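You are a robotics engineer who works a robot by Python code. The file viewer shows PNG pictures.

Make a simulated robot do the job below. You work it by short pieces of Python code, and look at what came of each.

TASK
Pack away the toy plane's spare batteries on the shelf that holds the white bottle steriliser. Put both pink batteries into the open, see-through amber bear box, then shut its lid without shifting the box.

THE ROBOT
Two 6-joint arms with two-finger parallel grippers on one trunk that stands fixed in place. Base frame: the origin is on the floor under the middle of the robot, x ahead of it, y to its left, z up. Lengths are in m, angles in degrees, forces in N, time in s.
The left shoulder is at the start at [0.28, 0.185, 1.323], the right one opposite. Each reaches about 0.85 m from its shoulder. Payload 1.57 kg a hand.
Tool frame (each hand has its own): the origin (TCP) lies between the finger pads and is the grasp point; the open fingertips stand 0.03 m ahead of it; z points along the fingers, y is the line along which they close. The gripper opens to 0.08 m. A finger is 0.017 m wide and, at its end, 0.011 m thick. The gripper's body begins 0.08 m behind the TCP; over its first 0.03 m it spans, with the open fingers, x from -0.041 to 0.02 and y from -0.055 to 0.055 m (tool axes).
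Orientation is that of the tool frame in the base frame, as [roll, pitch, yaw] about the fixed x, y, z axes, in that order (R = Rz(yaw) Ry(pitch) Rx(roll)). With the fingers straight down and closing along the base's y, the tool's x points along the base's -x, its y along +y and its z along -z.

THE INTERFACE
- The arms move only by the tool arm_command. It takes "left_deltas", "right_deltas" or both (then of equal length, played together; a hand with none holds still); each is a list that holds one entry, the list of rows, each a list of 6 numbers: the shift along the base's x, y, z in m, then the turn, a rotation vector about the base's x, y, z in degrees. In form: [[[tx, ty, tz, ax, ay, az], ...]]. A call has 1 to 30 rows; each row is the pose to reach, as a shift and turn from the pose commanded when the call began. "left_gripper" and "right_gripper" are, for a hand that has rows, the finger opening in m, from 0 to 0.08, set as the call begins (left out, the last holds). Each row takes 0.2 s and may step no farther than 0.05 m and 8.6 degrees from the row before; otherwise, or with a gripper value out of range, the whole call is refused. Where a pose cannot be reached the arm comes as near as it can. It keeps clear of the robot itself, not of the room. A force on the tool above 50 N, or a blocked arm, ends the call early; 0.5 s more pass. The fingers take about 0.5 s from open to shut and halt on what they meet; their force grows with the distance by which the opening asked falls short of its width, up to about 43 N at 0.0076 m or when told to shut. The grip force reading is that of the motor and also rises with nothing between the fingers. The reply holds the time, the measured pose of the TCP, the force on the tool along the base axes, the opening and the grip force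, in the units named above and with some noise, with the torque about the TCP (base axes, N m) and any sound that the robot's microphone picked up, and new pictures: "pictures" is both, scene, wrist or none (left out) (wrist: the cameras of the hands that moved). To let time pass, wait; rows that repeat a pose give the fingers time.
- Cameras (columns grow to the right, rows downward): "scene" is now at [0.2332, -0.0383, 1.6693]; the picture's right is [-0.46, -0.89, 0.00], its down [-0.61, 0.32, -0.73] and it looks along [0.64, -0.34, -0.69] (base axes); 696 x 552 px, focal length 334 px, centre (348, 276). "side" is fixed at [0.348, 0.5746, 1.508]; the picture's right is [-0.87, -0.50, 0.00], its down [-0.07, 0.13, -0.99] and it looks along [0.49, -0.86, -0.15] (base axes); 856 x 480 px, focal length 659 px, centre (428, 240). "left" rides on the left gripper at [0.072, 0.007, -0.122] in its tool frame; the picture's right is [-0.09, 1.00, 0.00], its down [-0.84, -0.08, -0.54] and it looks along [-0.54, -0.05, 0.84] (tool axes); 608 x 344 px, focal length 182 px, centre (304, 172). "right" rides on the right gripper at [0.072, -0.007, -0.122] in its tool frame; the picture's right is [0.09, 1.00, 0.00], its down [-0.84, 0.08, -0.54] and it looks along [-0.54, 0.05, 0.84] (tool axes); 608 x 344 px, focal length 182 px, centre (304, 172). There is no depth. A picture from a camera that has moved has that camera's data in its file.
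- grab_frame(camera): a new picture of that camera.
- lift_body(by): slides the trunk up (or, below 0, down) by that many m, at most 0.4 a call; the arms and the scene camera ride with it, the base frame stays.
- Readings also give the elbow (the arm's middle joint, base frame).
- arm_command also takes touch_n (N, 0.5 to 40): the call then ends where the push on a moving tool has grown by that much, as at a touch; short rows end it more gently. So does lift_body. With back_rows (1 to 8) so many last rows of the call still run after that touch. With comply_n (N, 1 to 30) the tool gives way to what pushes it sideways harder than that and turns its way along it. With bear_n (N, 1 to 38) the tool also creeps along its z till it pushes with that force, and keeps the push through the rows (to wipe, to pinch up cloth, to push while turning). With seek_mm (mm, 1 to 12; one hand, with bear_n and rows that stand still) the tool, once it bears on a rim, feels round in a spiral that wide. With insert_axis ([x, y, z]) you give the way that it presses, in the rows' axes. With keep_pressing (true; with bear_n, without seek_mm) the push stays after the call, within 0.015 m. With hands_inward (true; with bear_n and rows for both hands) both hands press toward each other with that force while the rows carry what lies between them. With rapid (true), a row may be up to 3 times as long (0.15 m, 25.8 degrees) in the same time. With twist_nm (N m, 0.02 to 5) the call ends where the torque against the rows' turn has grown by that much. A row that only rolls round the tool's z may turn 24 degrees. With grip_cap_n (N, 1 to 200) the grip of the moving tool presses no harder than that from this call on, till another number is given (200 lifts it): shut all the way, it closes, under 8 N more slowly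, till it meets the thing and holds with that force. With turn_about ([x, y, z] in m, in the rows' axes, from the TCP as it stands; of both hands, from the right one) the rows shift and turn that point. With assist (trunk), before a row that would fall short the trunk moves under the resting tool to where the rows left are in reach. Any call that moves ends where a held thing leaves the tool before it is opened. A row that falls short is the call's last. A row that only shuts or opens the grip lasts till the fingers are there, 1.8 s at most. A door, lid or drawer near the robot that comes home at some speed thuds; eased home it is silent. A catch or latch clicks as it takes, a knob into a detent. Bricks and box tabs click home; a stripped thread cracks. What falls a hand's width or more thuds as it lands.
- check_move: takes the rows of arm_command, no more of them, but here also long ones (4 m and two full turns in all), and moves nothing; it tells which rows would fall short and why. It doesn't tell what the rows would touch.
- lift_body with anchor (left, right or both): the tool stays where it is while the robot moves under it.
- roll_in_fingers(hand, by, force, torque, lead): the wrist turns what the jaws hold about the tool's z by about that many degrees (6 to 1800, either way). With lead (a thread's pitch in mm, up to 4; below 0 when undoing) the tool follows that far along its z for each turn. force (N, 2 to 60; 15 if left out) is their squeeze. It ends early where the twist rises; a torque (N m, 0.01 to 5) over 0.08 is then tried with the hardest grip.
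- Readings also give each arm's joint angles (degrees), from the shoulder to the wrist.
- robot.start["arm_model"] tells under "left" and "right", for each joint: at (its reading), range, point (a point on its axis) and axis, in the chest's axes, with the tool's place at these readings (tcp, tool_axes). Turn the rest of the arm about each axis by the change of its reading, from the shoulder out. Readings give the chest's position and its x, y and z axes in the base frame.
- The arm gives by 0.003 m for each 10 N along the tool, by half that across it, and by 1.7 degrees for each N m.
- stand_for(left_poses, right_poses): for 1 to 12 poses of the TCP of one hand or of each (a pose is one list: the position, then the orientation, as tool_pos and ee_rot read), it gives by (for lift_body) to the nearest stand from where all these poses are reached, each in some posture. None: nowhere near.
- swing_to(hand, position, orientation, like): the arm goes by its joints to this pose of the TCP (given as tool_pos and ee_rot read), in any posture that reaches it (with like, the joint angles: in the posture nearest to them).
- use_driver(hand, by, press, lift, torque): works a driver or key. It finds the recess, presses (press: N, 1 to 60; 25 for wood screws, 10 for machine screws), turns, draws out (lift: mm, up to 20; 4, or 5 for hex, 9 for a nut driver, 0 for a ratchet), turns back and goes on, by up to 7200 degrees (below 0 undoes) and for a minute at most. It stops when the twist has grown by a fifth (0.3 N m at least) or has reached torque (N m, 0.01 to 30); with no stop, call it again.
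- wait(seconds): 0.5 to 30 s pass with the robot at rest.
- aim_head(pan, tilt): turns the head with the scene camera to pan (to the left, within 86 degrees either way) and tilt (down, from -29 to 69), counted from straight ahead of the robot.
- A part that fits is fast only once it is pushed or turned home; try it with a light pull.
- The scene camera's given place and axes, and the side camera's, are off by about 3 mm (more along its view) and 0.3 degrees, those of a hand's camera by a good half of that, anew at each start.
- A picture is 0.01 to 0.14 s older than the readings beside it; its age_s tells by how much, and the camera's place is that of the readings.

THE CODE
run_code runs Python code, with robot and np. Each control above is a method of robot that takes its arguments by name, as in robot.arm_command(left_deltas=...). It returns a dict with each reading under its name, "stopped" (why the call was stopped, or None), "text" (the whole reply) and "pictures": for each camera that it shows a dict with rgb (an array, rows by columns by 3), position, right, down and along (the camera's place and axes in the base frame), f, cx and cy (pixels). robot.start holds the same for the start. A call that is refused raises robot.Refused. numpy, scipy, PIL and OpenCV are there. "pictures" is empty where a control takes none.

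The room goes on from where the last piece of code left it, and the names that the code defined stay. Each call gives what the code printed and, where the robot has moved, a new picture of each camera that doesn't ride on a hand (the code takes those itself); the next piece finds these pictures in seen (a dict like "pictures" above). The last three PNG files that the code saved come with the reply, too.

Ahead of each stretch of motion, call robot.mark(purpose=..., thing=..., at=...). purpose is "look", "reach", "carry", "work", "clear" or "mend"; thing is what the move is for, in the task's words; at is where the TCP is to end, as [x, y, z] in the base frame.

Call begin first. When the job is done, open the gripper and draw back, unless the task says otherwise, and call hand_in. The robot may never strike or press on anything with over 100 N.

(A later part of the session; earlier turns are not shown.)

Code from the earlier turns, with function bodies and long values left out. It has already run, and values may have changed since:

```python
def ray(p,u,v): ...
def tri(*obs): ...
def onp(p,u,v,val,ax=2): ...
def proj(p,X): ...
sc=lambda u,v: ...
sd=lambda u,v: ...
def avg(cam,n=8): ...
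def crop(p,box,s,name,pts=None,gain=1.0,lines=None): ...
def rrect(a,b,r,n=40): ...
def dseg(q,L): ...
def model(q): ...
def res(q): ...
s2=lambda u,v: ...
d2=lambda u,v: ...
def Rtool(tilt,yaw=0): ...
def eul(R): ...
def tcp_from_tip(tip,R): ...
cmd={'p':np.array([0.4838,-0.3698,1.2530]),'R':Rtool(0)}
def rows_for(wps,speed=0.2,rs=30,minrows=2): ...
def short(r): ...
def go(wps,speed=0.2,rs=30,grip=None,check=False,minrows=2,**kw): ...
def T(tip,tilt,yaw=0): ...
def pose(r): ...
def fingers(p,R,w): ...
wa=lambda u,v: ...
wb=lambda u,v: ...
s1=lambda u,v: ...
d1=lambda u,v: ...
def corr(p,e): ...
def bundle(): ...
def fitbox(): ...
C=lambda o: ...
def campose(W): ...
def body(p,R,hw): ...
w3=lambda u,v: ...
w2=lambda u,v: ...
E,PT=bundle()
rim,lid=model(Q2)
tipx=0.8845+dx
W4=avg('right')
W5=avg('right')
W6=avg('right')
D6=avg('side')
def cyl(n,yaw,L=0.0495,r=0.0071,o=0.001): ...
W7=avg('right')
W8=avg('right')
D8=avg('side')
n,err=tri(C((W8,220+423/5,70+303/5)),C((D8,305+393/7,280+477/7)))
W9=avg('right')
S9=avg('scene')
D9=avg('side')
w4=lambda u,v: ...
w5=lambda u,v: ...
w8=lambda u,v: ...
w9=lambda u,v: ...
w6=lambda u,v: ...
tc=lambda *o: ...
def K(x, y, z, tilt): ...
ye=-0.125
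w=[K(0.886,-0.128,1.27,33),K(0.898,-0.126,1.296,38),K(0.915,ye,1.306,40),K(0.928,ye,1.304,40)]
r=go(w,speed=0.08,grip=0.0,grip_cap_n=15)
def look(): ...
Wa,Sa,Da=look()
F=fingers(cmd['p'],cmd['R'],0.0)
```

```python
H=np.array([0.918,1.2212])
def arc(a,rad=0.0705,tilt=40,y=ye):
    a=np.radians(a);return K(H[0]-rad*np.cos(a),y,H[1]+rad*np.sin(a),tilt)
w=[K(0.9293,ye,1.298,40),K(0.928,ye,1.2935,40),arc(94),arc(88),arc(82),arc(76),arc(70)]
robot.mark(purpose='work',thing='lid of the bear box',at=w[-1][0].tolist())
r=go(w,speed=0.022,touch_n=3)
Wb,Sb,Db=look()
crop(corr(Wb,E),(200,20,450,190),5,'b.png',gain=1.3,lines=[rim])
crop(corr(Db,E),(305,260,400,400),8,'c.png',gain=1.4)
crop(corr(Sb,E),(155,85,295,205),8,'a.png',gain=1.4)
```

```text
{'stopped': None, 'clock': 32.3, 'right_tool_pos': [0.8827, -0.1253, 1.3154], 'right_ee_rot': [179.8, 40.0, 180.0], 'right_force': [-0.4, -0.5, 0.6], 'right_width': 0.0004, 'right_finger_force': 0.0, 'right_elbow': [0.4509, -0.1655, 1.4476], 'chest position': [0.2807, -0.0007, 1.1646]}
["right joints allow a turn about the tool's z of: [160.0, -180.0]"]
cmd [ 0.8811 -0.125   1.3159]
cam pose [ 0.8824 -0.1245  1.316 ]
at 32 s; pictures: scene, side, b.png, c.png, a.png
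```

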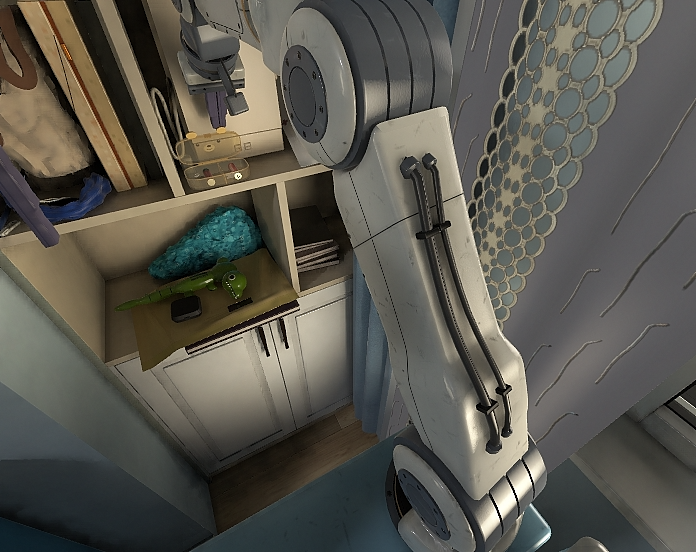

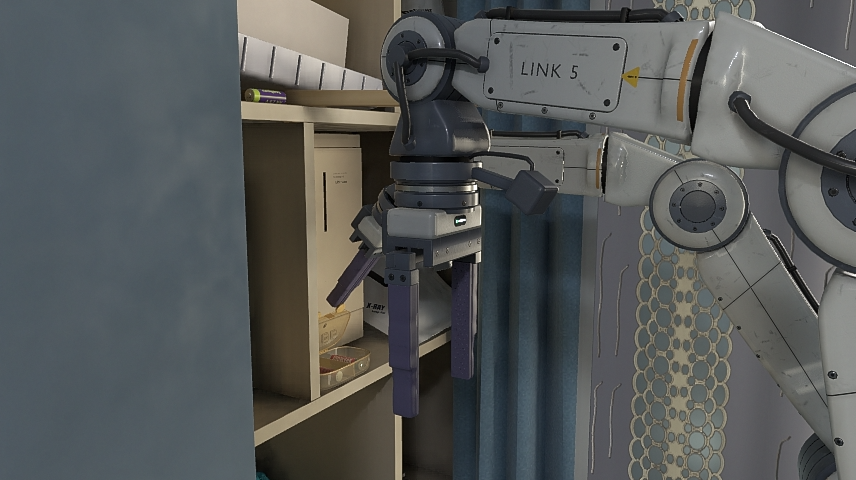

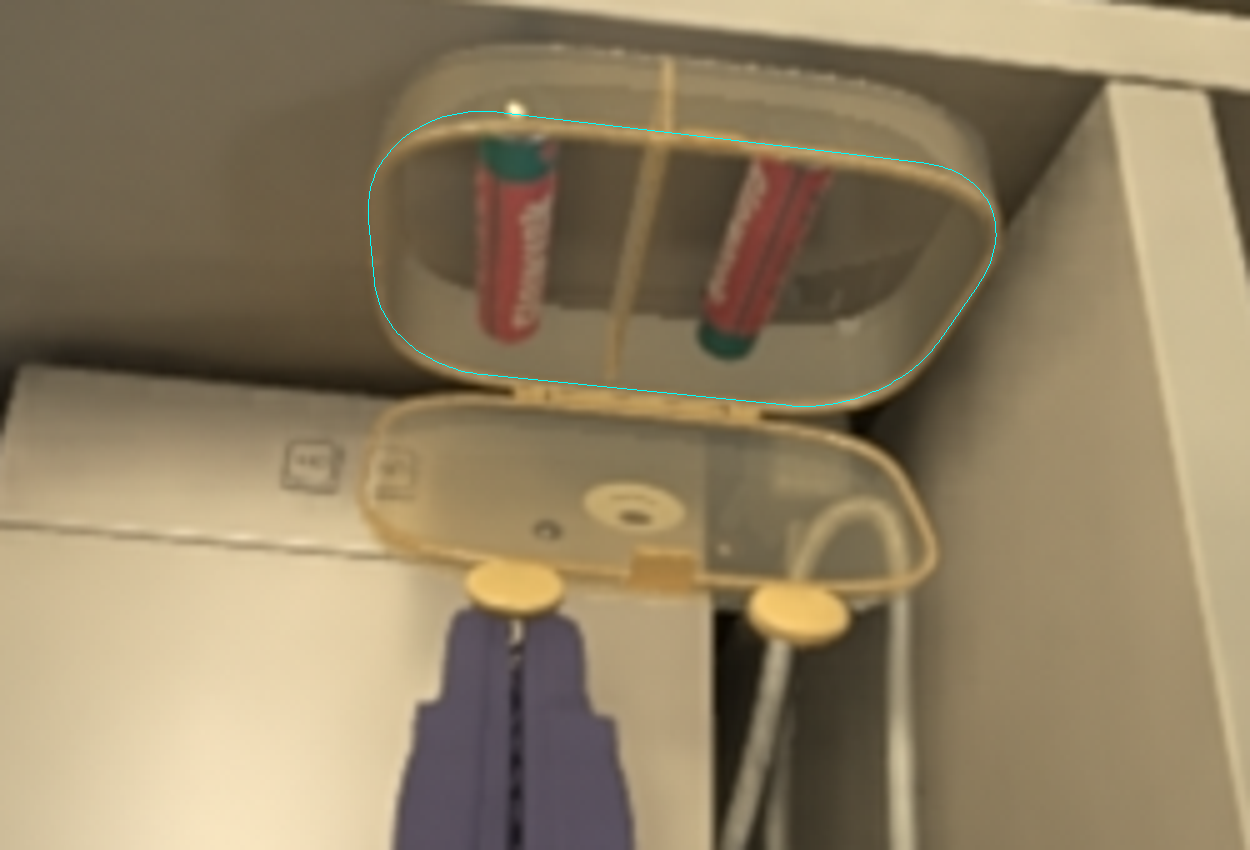

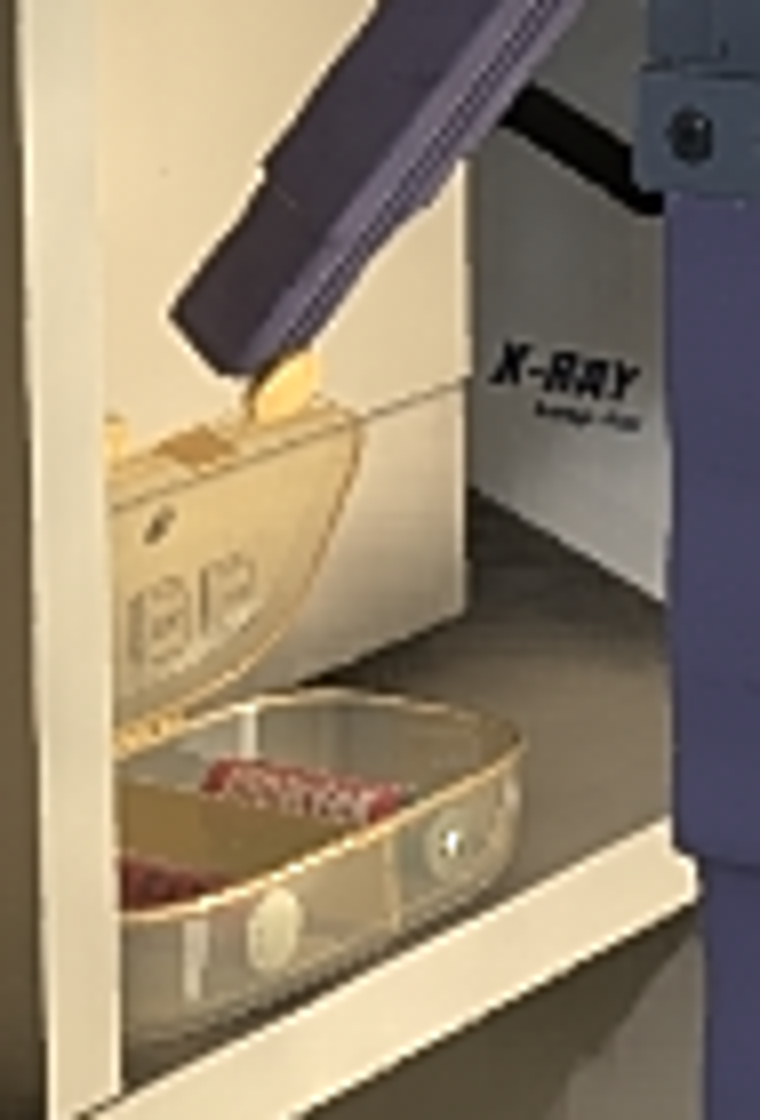

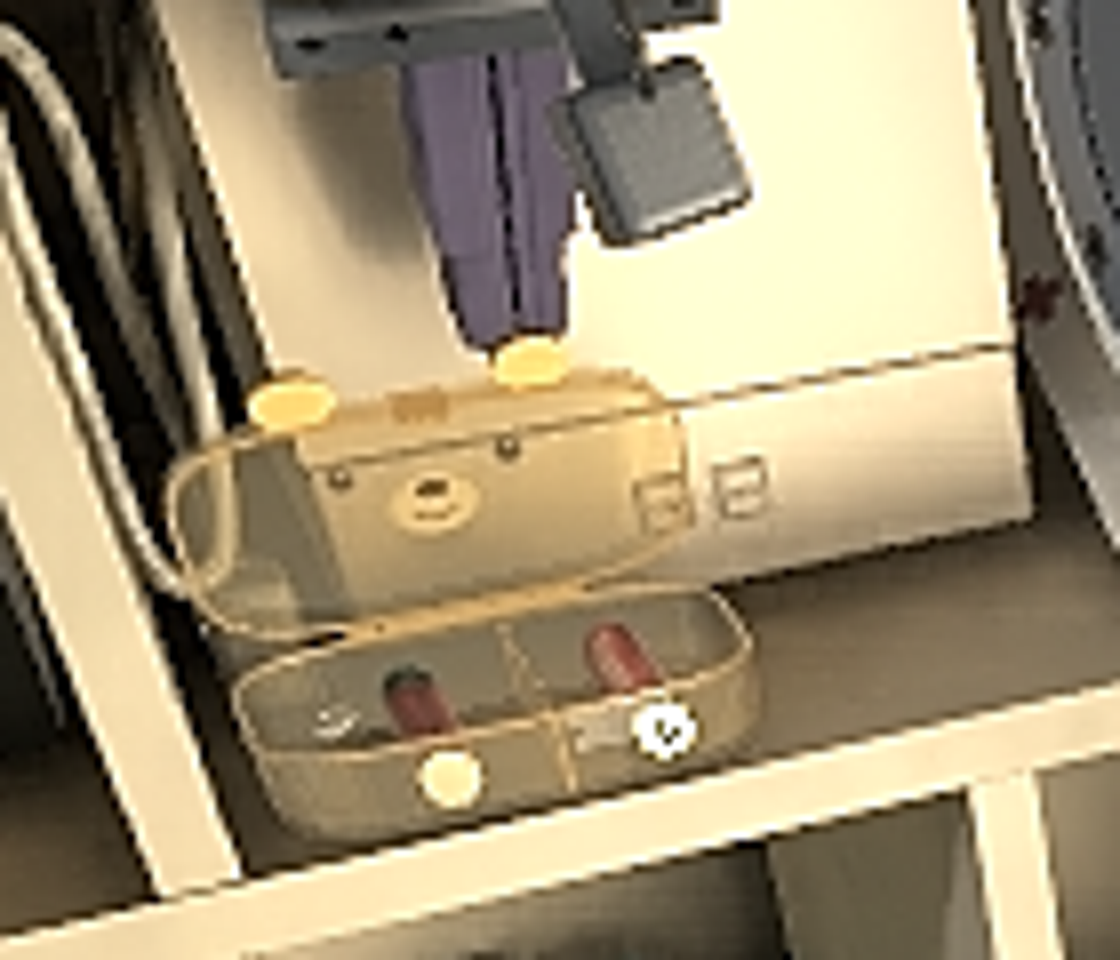

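```python
w=[arc(a,0.0705+0.001*(70-a)/54) for a in np.linspace(64,16,9)]
robot.mark(purpose='work',thing='lid of the bear box',at=w[-1][0].tolist())
r=go(w,speed=0.03,touch_n=3)
Wc,Sc,Dc=look()
crop(corr(Wc,E),(200,60,450,230),5,'b.png',gain=1.3,lines=[rim])
crop(corr(Dc,E),(305,300,400,400),10,'c.png',gain=1.4)
crop(corr(Sc,E),(155,85,295,205),8,'a.png',gain=1.4)
```

```text
{'stopped': None, 'clock': 35.8, 'right_tool_pos': [0.8357, -0.1249, 1.27], 'right_ee_rot': [179.8, 40.0, 180.0], 'right_force': [-0.3, 0.2, -0.2], 'right_width': 0.0004, 'right_finger_force': 0.0, 'right_elbow': [0.404, -0.1637, 1.47], 'chest position': [0.2807, -0.0007, 1.1646]}
["right joints allow a turn about the tool's z of: [160.0, -180.0]"]
cmd [ 0.8365 -0.125   1.2694]
cam pose [ 0.8355 -0.1235  1.2697]
at 36 s; pictures: scene, side, b.png, c.png, a.png
```

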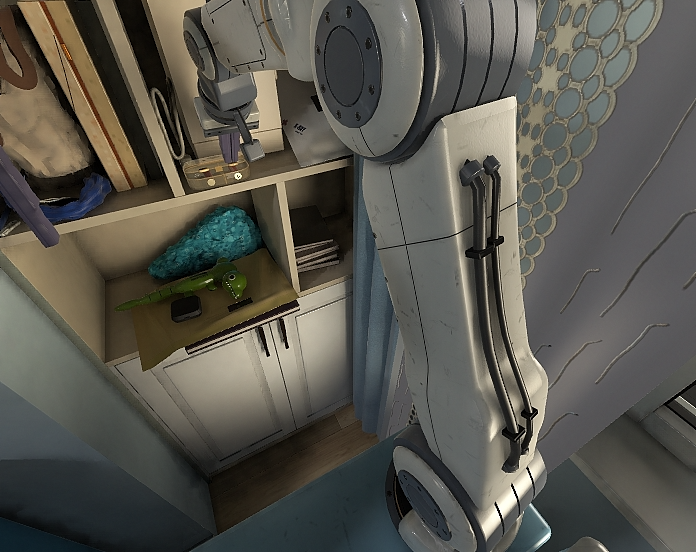

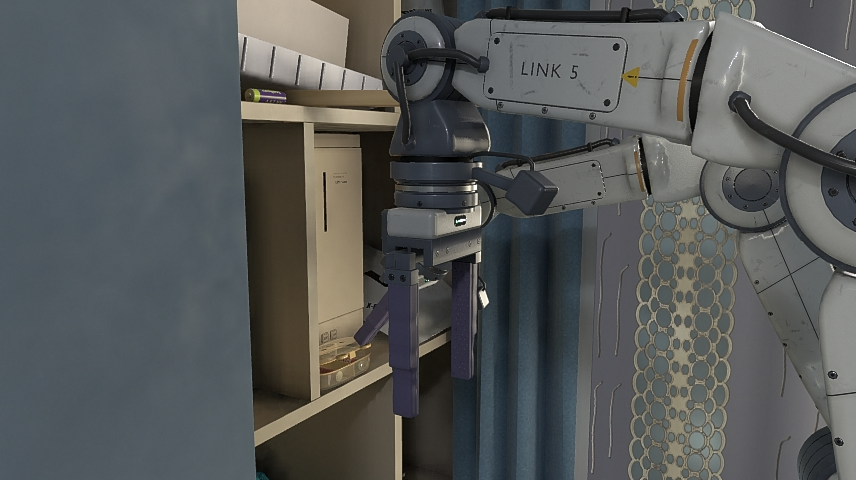

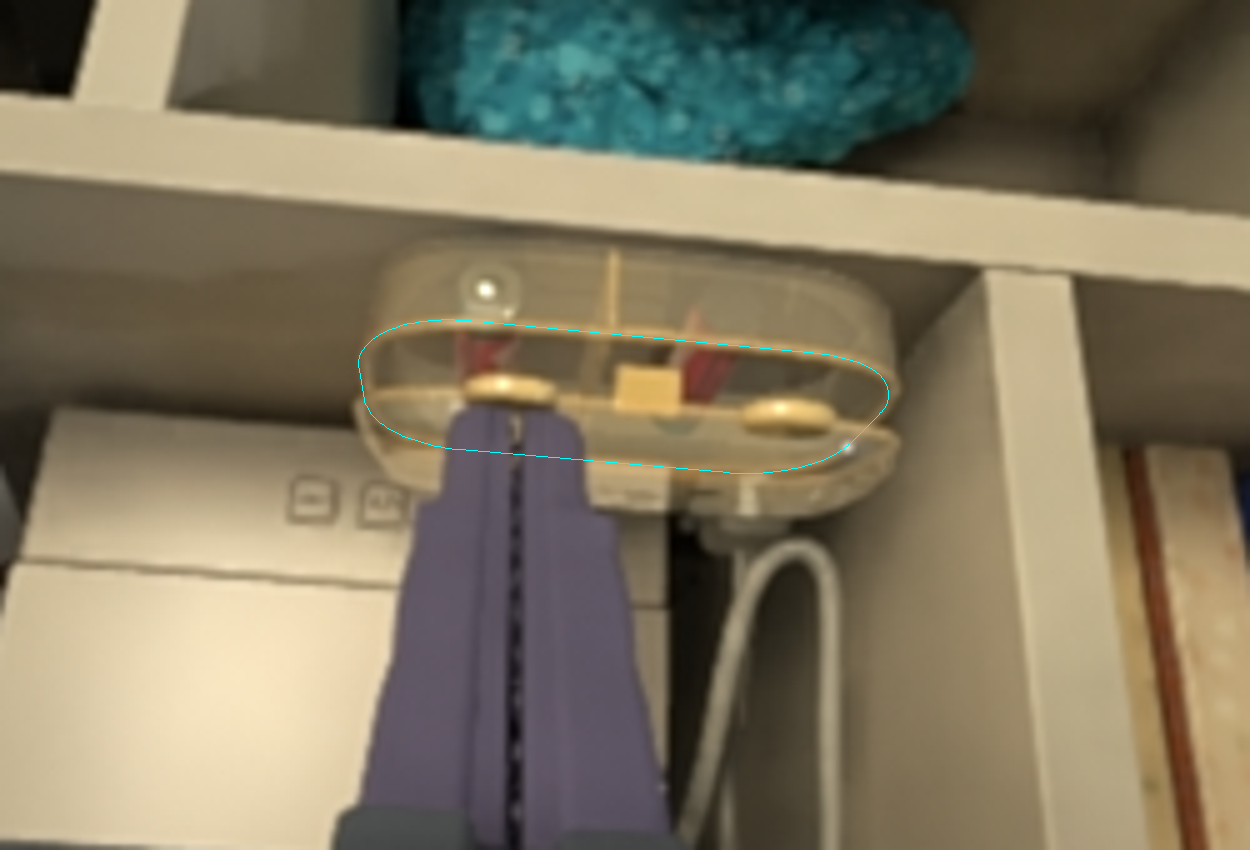

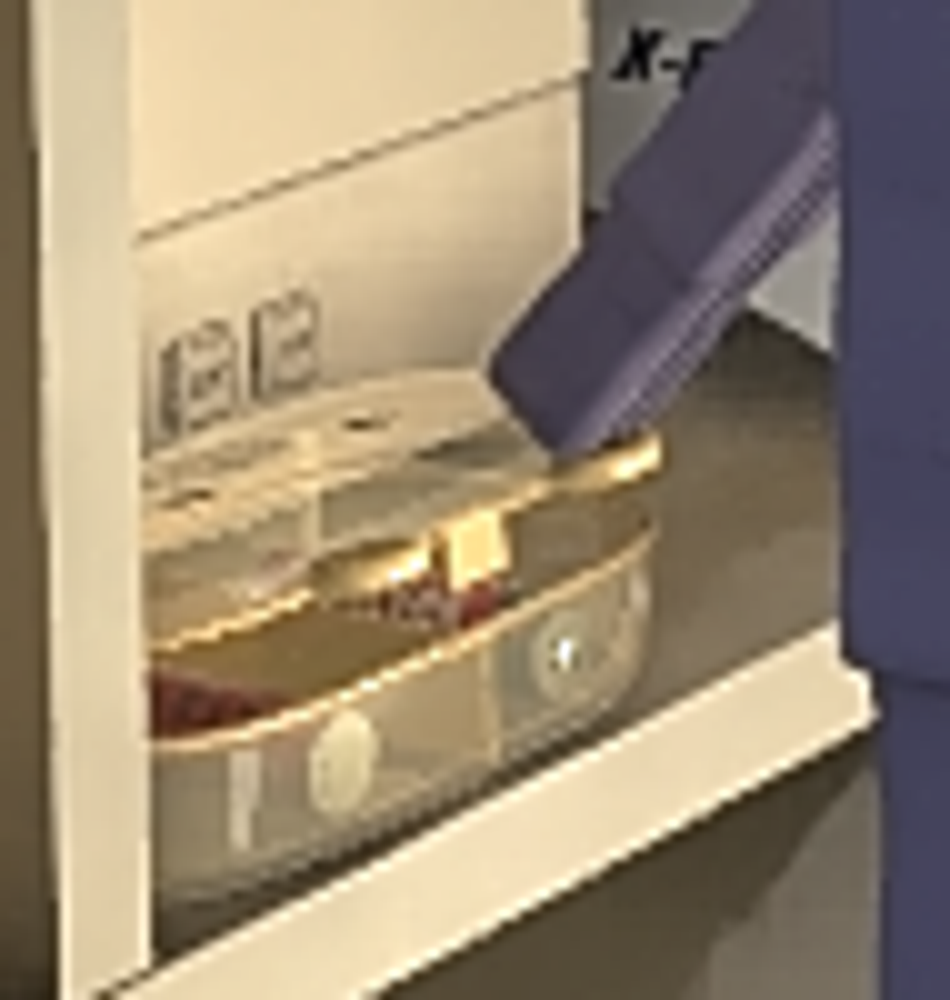

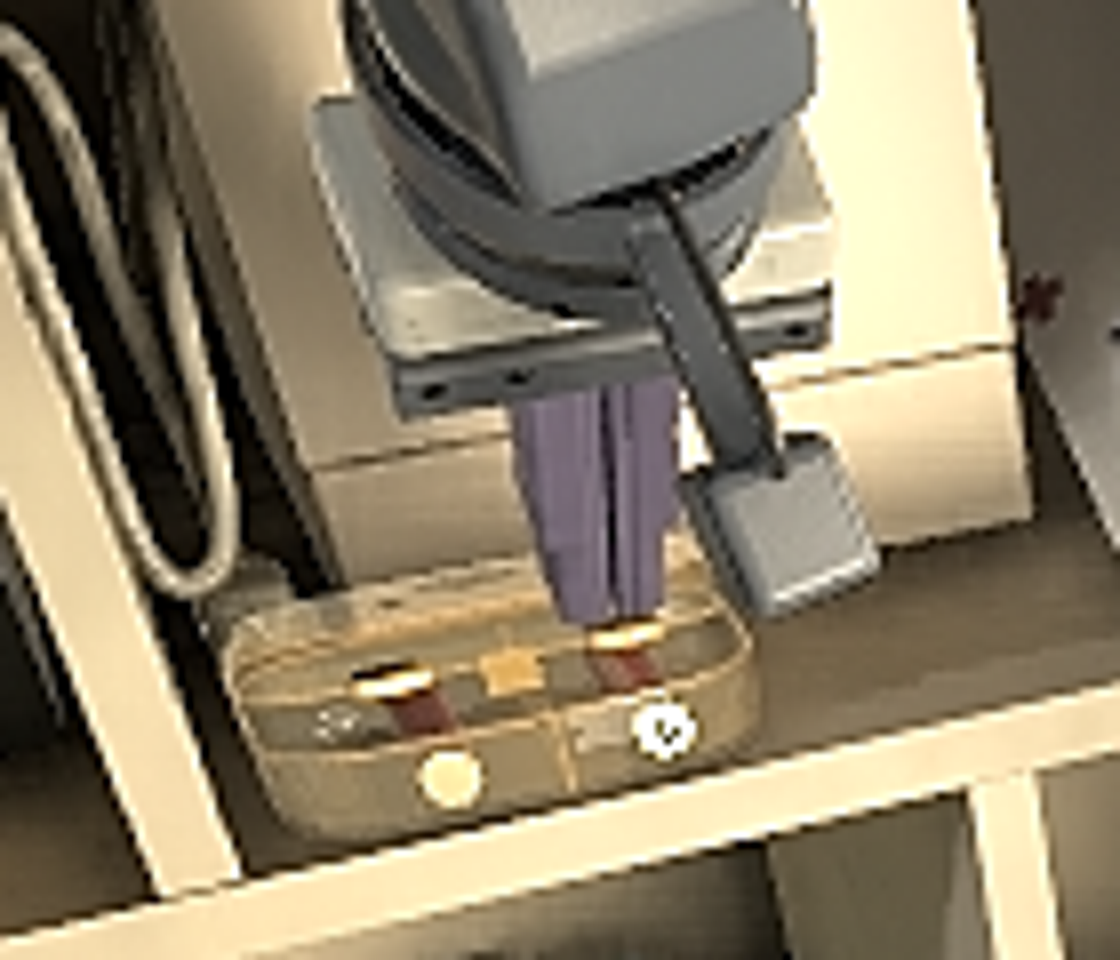

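```python
yc=-0.0995
robot.mark(purpose='work',thing='lid of the bear box',at=K(0.8725,yc,1.229,40)[0].tolist())
r=go([K(0.850,-0.123,1.248,40),K(0.863,-0.110,1.253,40),K(0.876,yc,1.247,40)],speed=0.05)
r=go([K(0.875,yc,1.242,40),K(0.8732,yc,1.236,40),K(0.8725,yc,1.232,40),K(0.8725,yc,1.228,40)],speed=0.01,touch_n=8)
print(r['text'])
Wd,Sd,Dd=look()
crop(corr(Wd,E),(200,60,450,230),5,'b.png',gain=1.3)
crop(corr(Dd,E),(305,300,400,400),10,'c.png',gain=1.4)
crop(corr(Sd,E),(155,85,295,205),8,'a.png',gain=1.4)
```

```text
{'stopped': None, 'clock': 37.6, 'right_tool_pos': [0.8624, -0.1004, 1.2747], 'right_ee_rot': [179.8, 40.0, 180.0], 'right_force': [0.0, -0.1, -0.1], 'right_width': 0.0004, 'right_finger_force': 0.0, 'right_elbow': [0.431, -0.1564, 1.4567], 'chest position': [0.2807, -0.0007, 1.1646]}
["right joints allow a turn about the tool's z of: [150.0, -190.0]"]
cmd [ 0.8632 -0.0995  1.2754]
{'stopped': None, 'clock': 40.4, 'right_tool_pos': [0.8594, -0.0989, 1.2607], 'right_ee_rot': [179.8, 40.6, 179.8], 'right_force': [0.6, 0.3, 6.6], 'right_width': 0.0004, 'right_finger_force': 0.0, 'right_elbow': [0.4259, -0.1569, 1.4568], 'chest position': [0.2804, -0.0006, 1.1647]}
["right joints allow a turn about the tool's z of: [150.0, -190.0]", 'heard: click']
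cmd [ 0.8597 -0.0995  1.2564]
clock: 40.4
left_tool_pos: [0.5932, 0.1376, 1.341]
left_ee_rot: [-180.0, 0.0, 180.0]
left_force: [0.1, -0.9, -0.6]
left_torque: [-0.01, 0.03, -0.03]
left_width: 0.08
left_finger_force: 0.1
left_joint angles: [-8.6, -0.4, 0.0, 82.7, 0.0, 97.7, 8.6]
left_elbow: [0.3102, 0.1801, 1.4923]
right_tool_pos: [0.8594, -0.0989, 1.2607]
right_ee_rot: [179.8, 40.6, 179.8]
right_force: [0.6, 0.3, 6.6]
right_torque: [0.04, -0.13, -0.01]
right_width: 0.0004
right_finger_force: 0.0
right_joint angles: [-11.0, 20.7, 0.0, 81.4, -11.1, 38.4, 17.2]
right_elbow: [0.4259, -0.1569, 1.4568]
right joints allow a turn about the tool's z of: [150.0, -190.0]
trunk travel left (down, up): [-0.758, 0.232]
chest position: [0.2804, -0.0006, 1.1647]
chest axes: [[1.0, 0.0001, 0.0002], [-0.0001, 1.0, -0.0001], [-0.0002, 0.0001, 1.0]]
head pan, tilt: [-27.6, 43.5]
heard: click
cam pose [ 0.8596 -0.0987  1.2617]
at 40 s; pictures: scene, side, b.png, c.png, a.png
```

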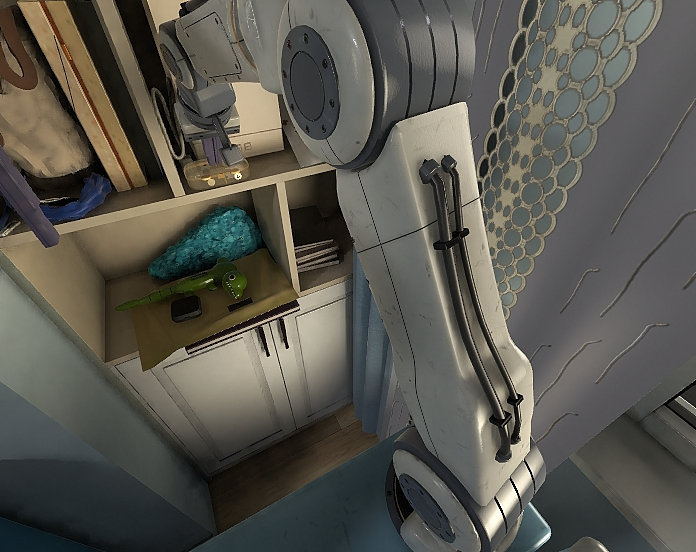

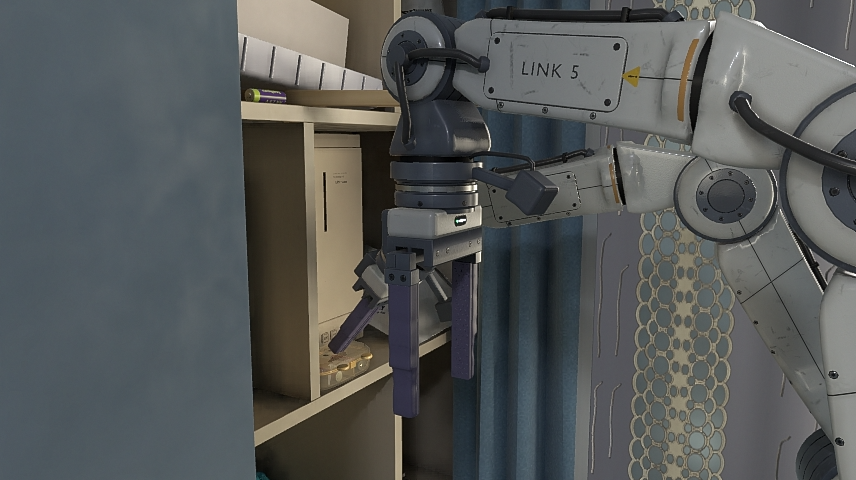

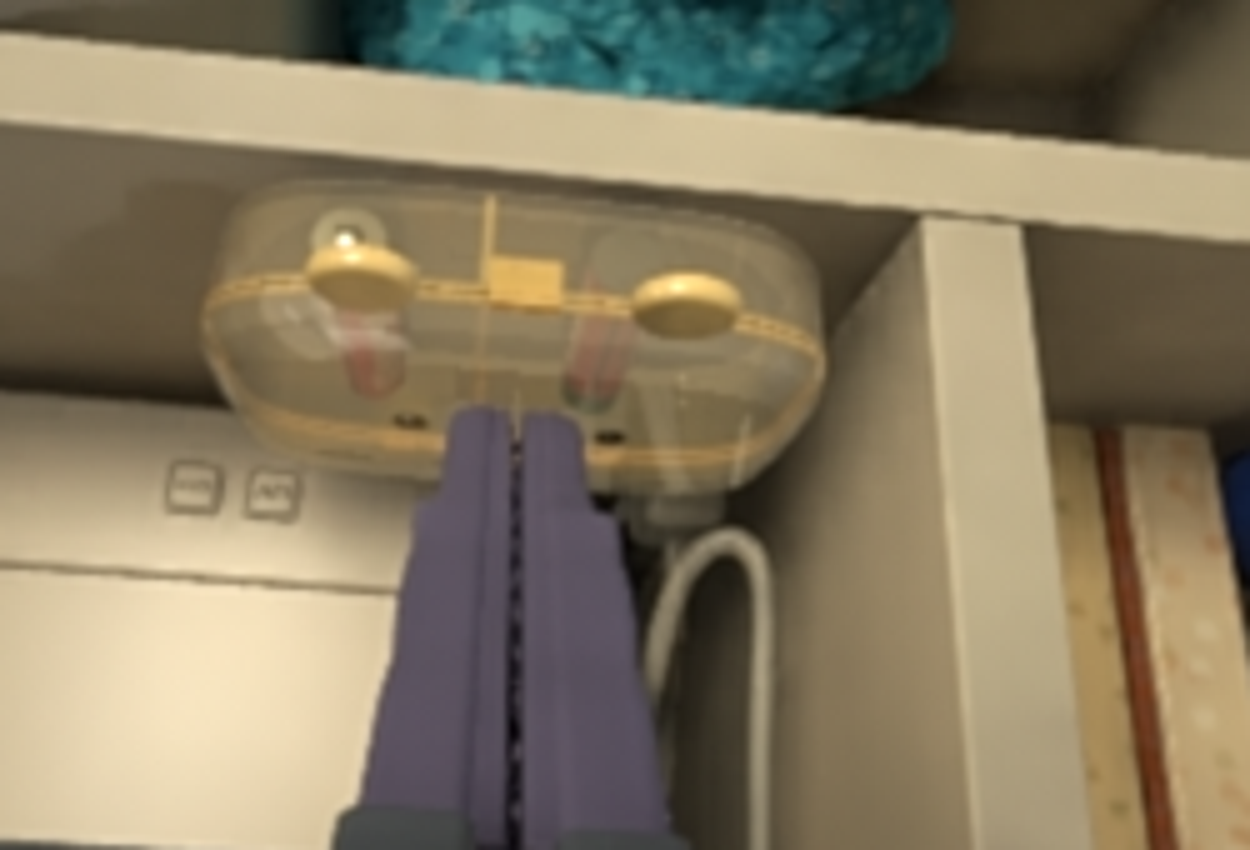

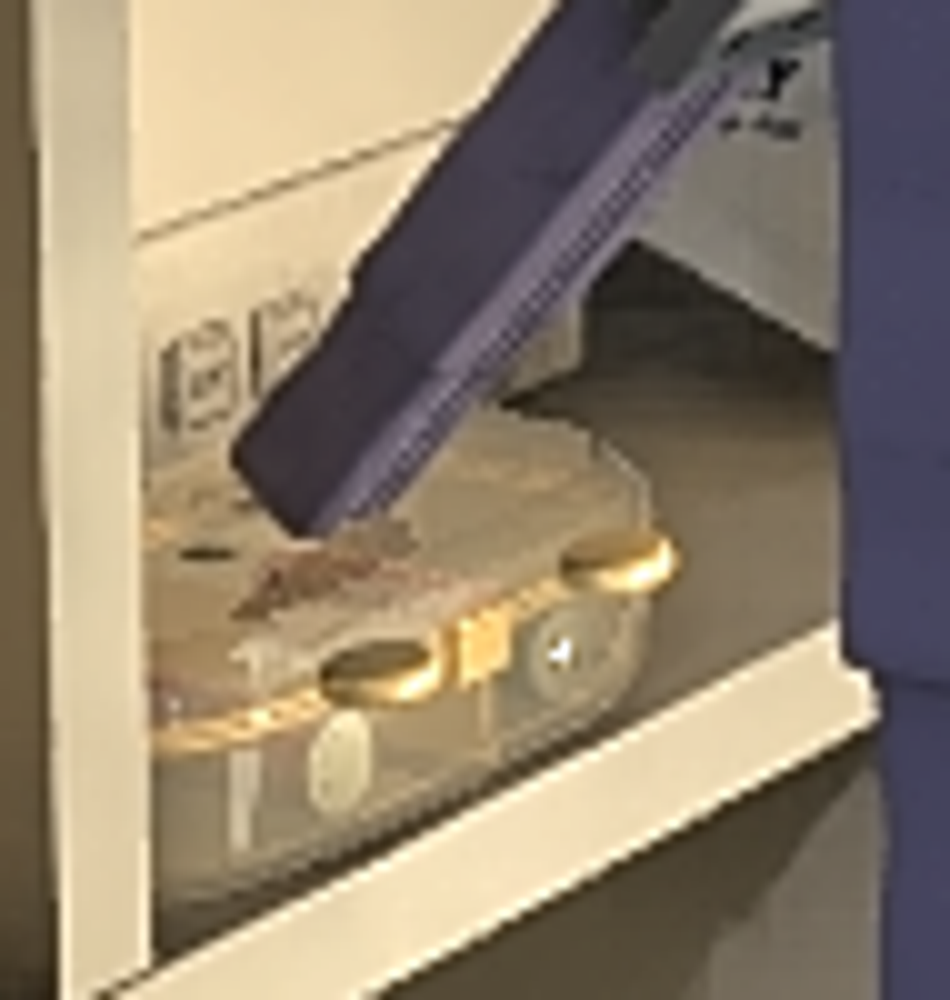

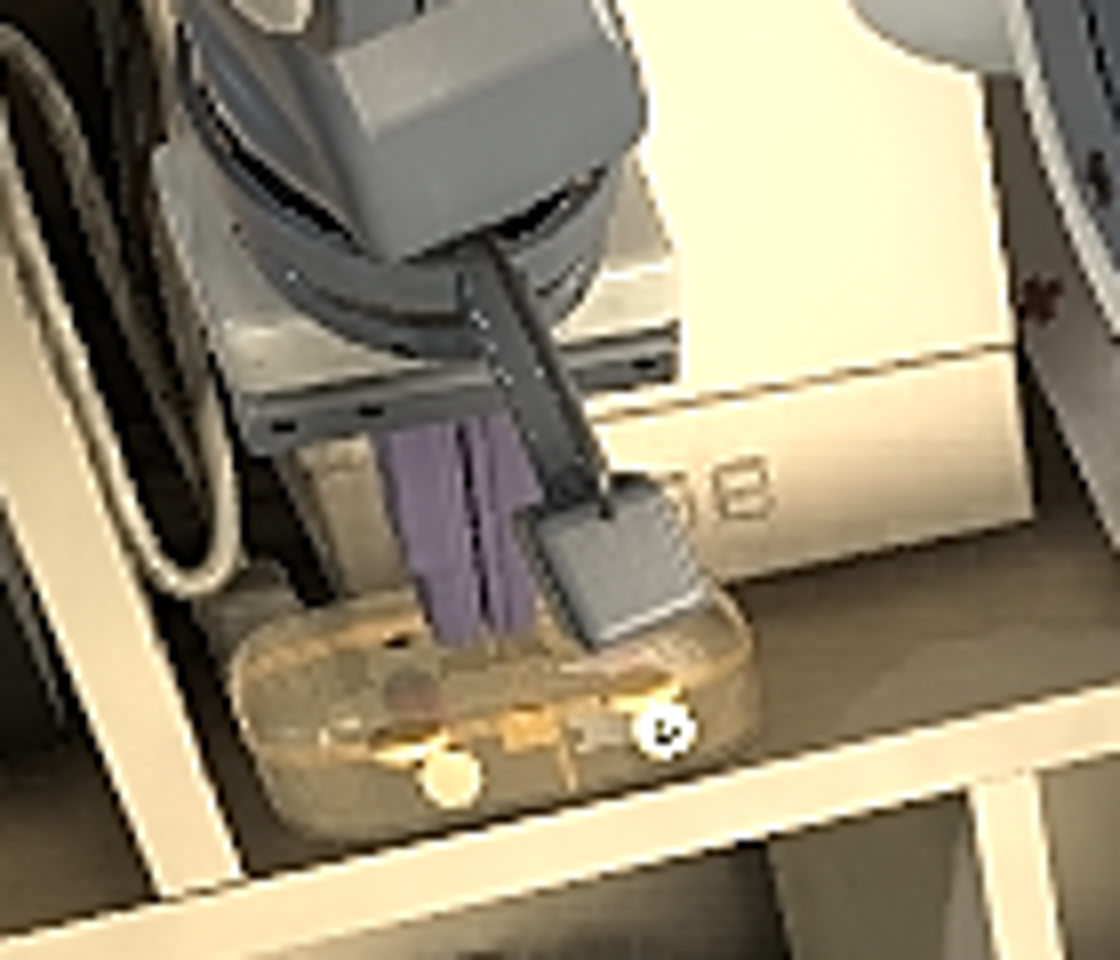

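```python
w=[K(0.855,-0.104,1.256,40),K(0.765,-0.125,1.252,40)]
robot.mark(purpose='clear',thing='lid of the bear box',at=w[-1][0].tolist())
r=go([K(0.8725,yc,1.247,40)],speed=0.04)
r=go(w,speed=0.12,grip=0.08)
We,Se,De=look()
crop(corr(We,E),(240,100,410,220),7,'b.png',gain=1.3)
crop(corr(De,E),(305,300,400,400),10,'c.png',gain=1.4,lines=[rim])
crop(corr(Se,E),(155,85,295,205),8,'a.png',gain=1.4)
```

```text
{'stopped': None, 'clock': 41.6, 'right_tool_pos': [0.8599, -0.1011, 1.2742], 'right_ee_rot': [179.7, 40.0, 179.8], 'right_force': [0.4, -0.5, 0.0], 'right_width': 0.0004, 'right_finger_force': 0.0, 'right_elbow': [0.4259, -0.1569, 1.4568], 'chest position': [0.2807, -0.0007, 1.1646]}
["right joints allow a turn about the tool's z of: [150.0, -190.0]"]
cmd [ 0.8597 -0.0995  1.2754]
{'stopped': None, 'clock': 43.4, 'right_tool_pos': [0.7524, -0.1269, 1.2805], 'right_ee_rot': [179.9, 40.2, 179.9], 'right_force': [-0.9, -0.3, 0.3], 'right_width': 0.0798, 'right_finger_force': 0.0, 'right_elbow': [0.3188, -0.1787, 1.4908], 'chest position': [0.2807, -0.0007, 1.1646]}
["right joints allow a turn about the tool's z of: [150.0, -190.0]"]
cmd [ 0.7522 -0.125   1.2804]
cam pose [ 0.7502 -0.1256  1.2796]
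at 43 s; pictures: scene, side, b.png, c.png, a.png
```

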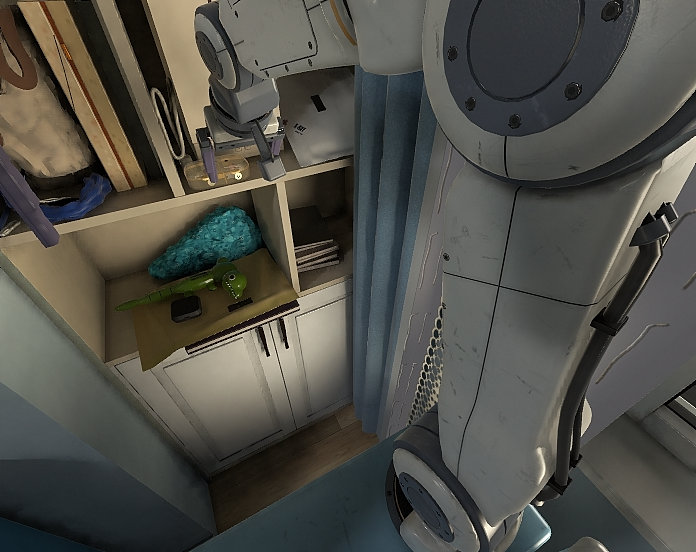

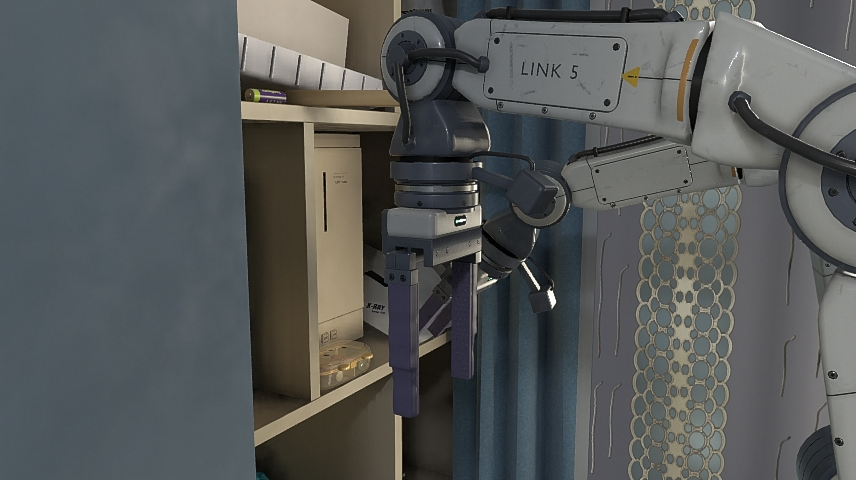

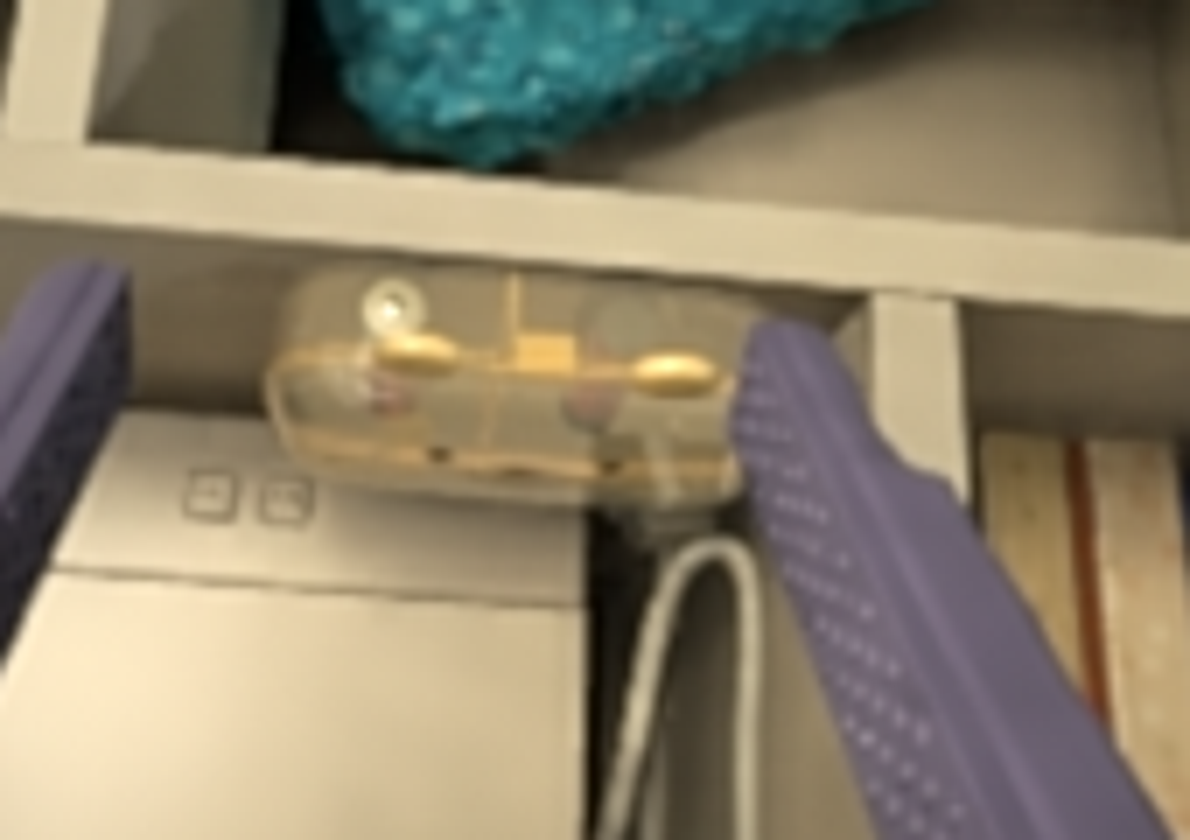

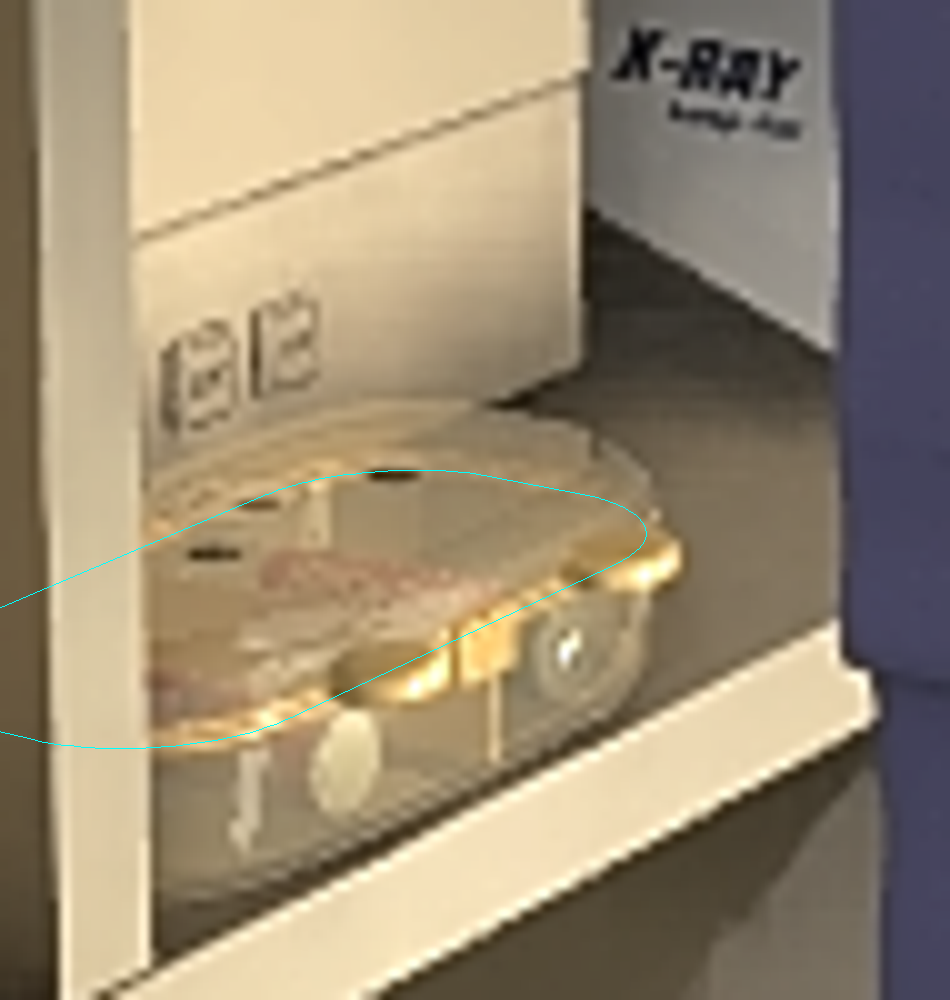

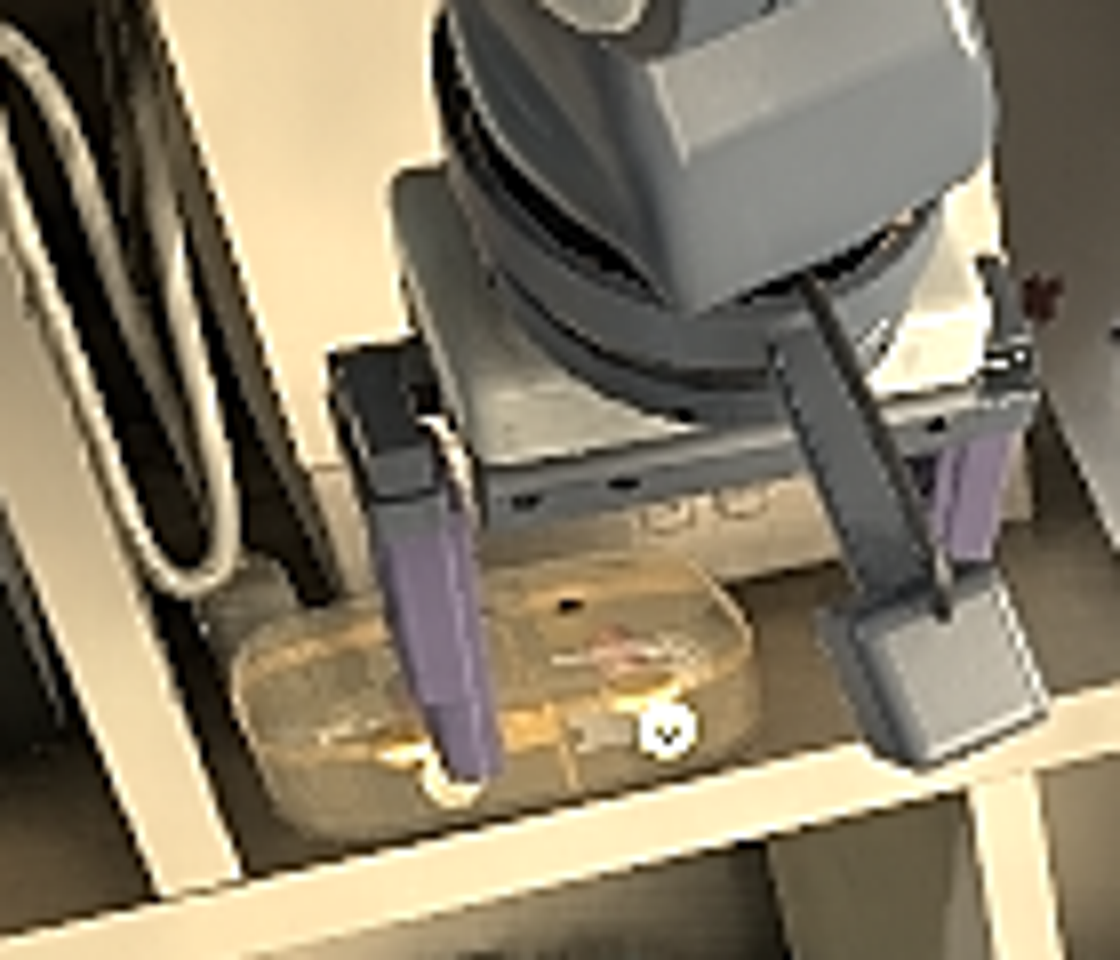

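Request:
hand_in()

```text
Handed in.
```

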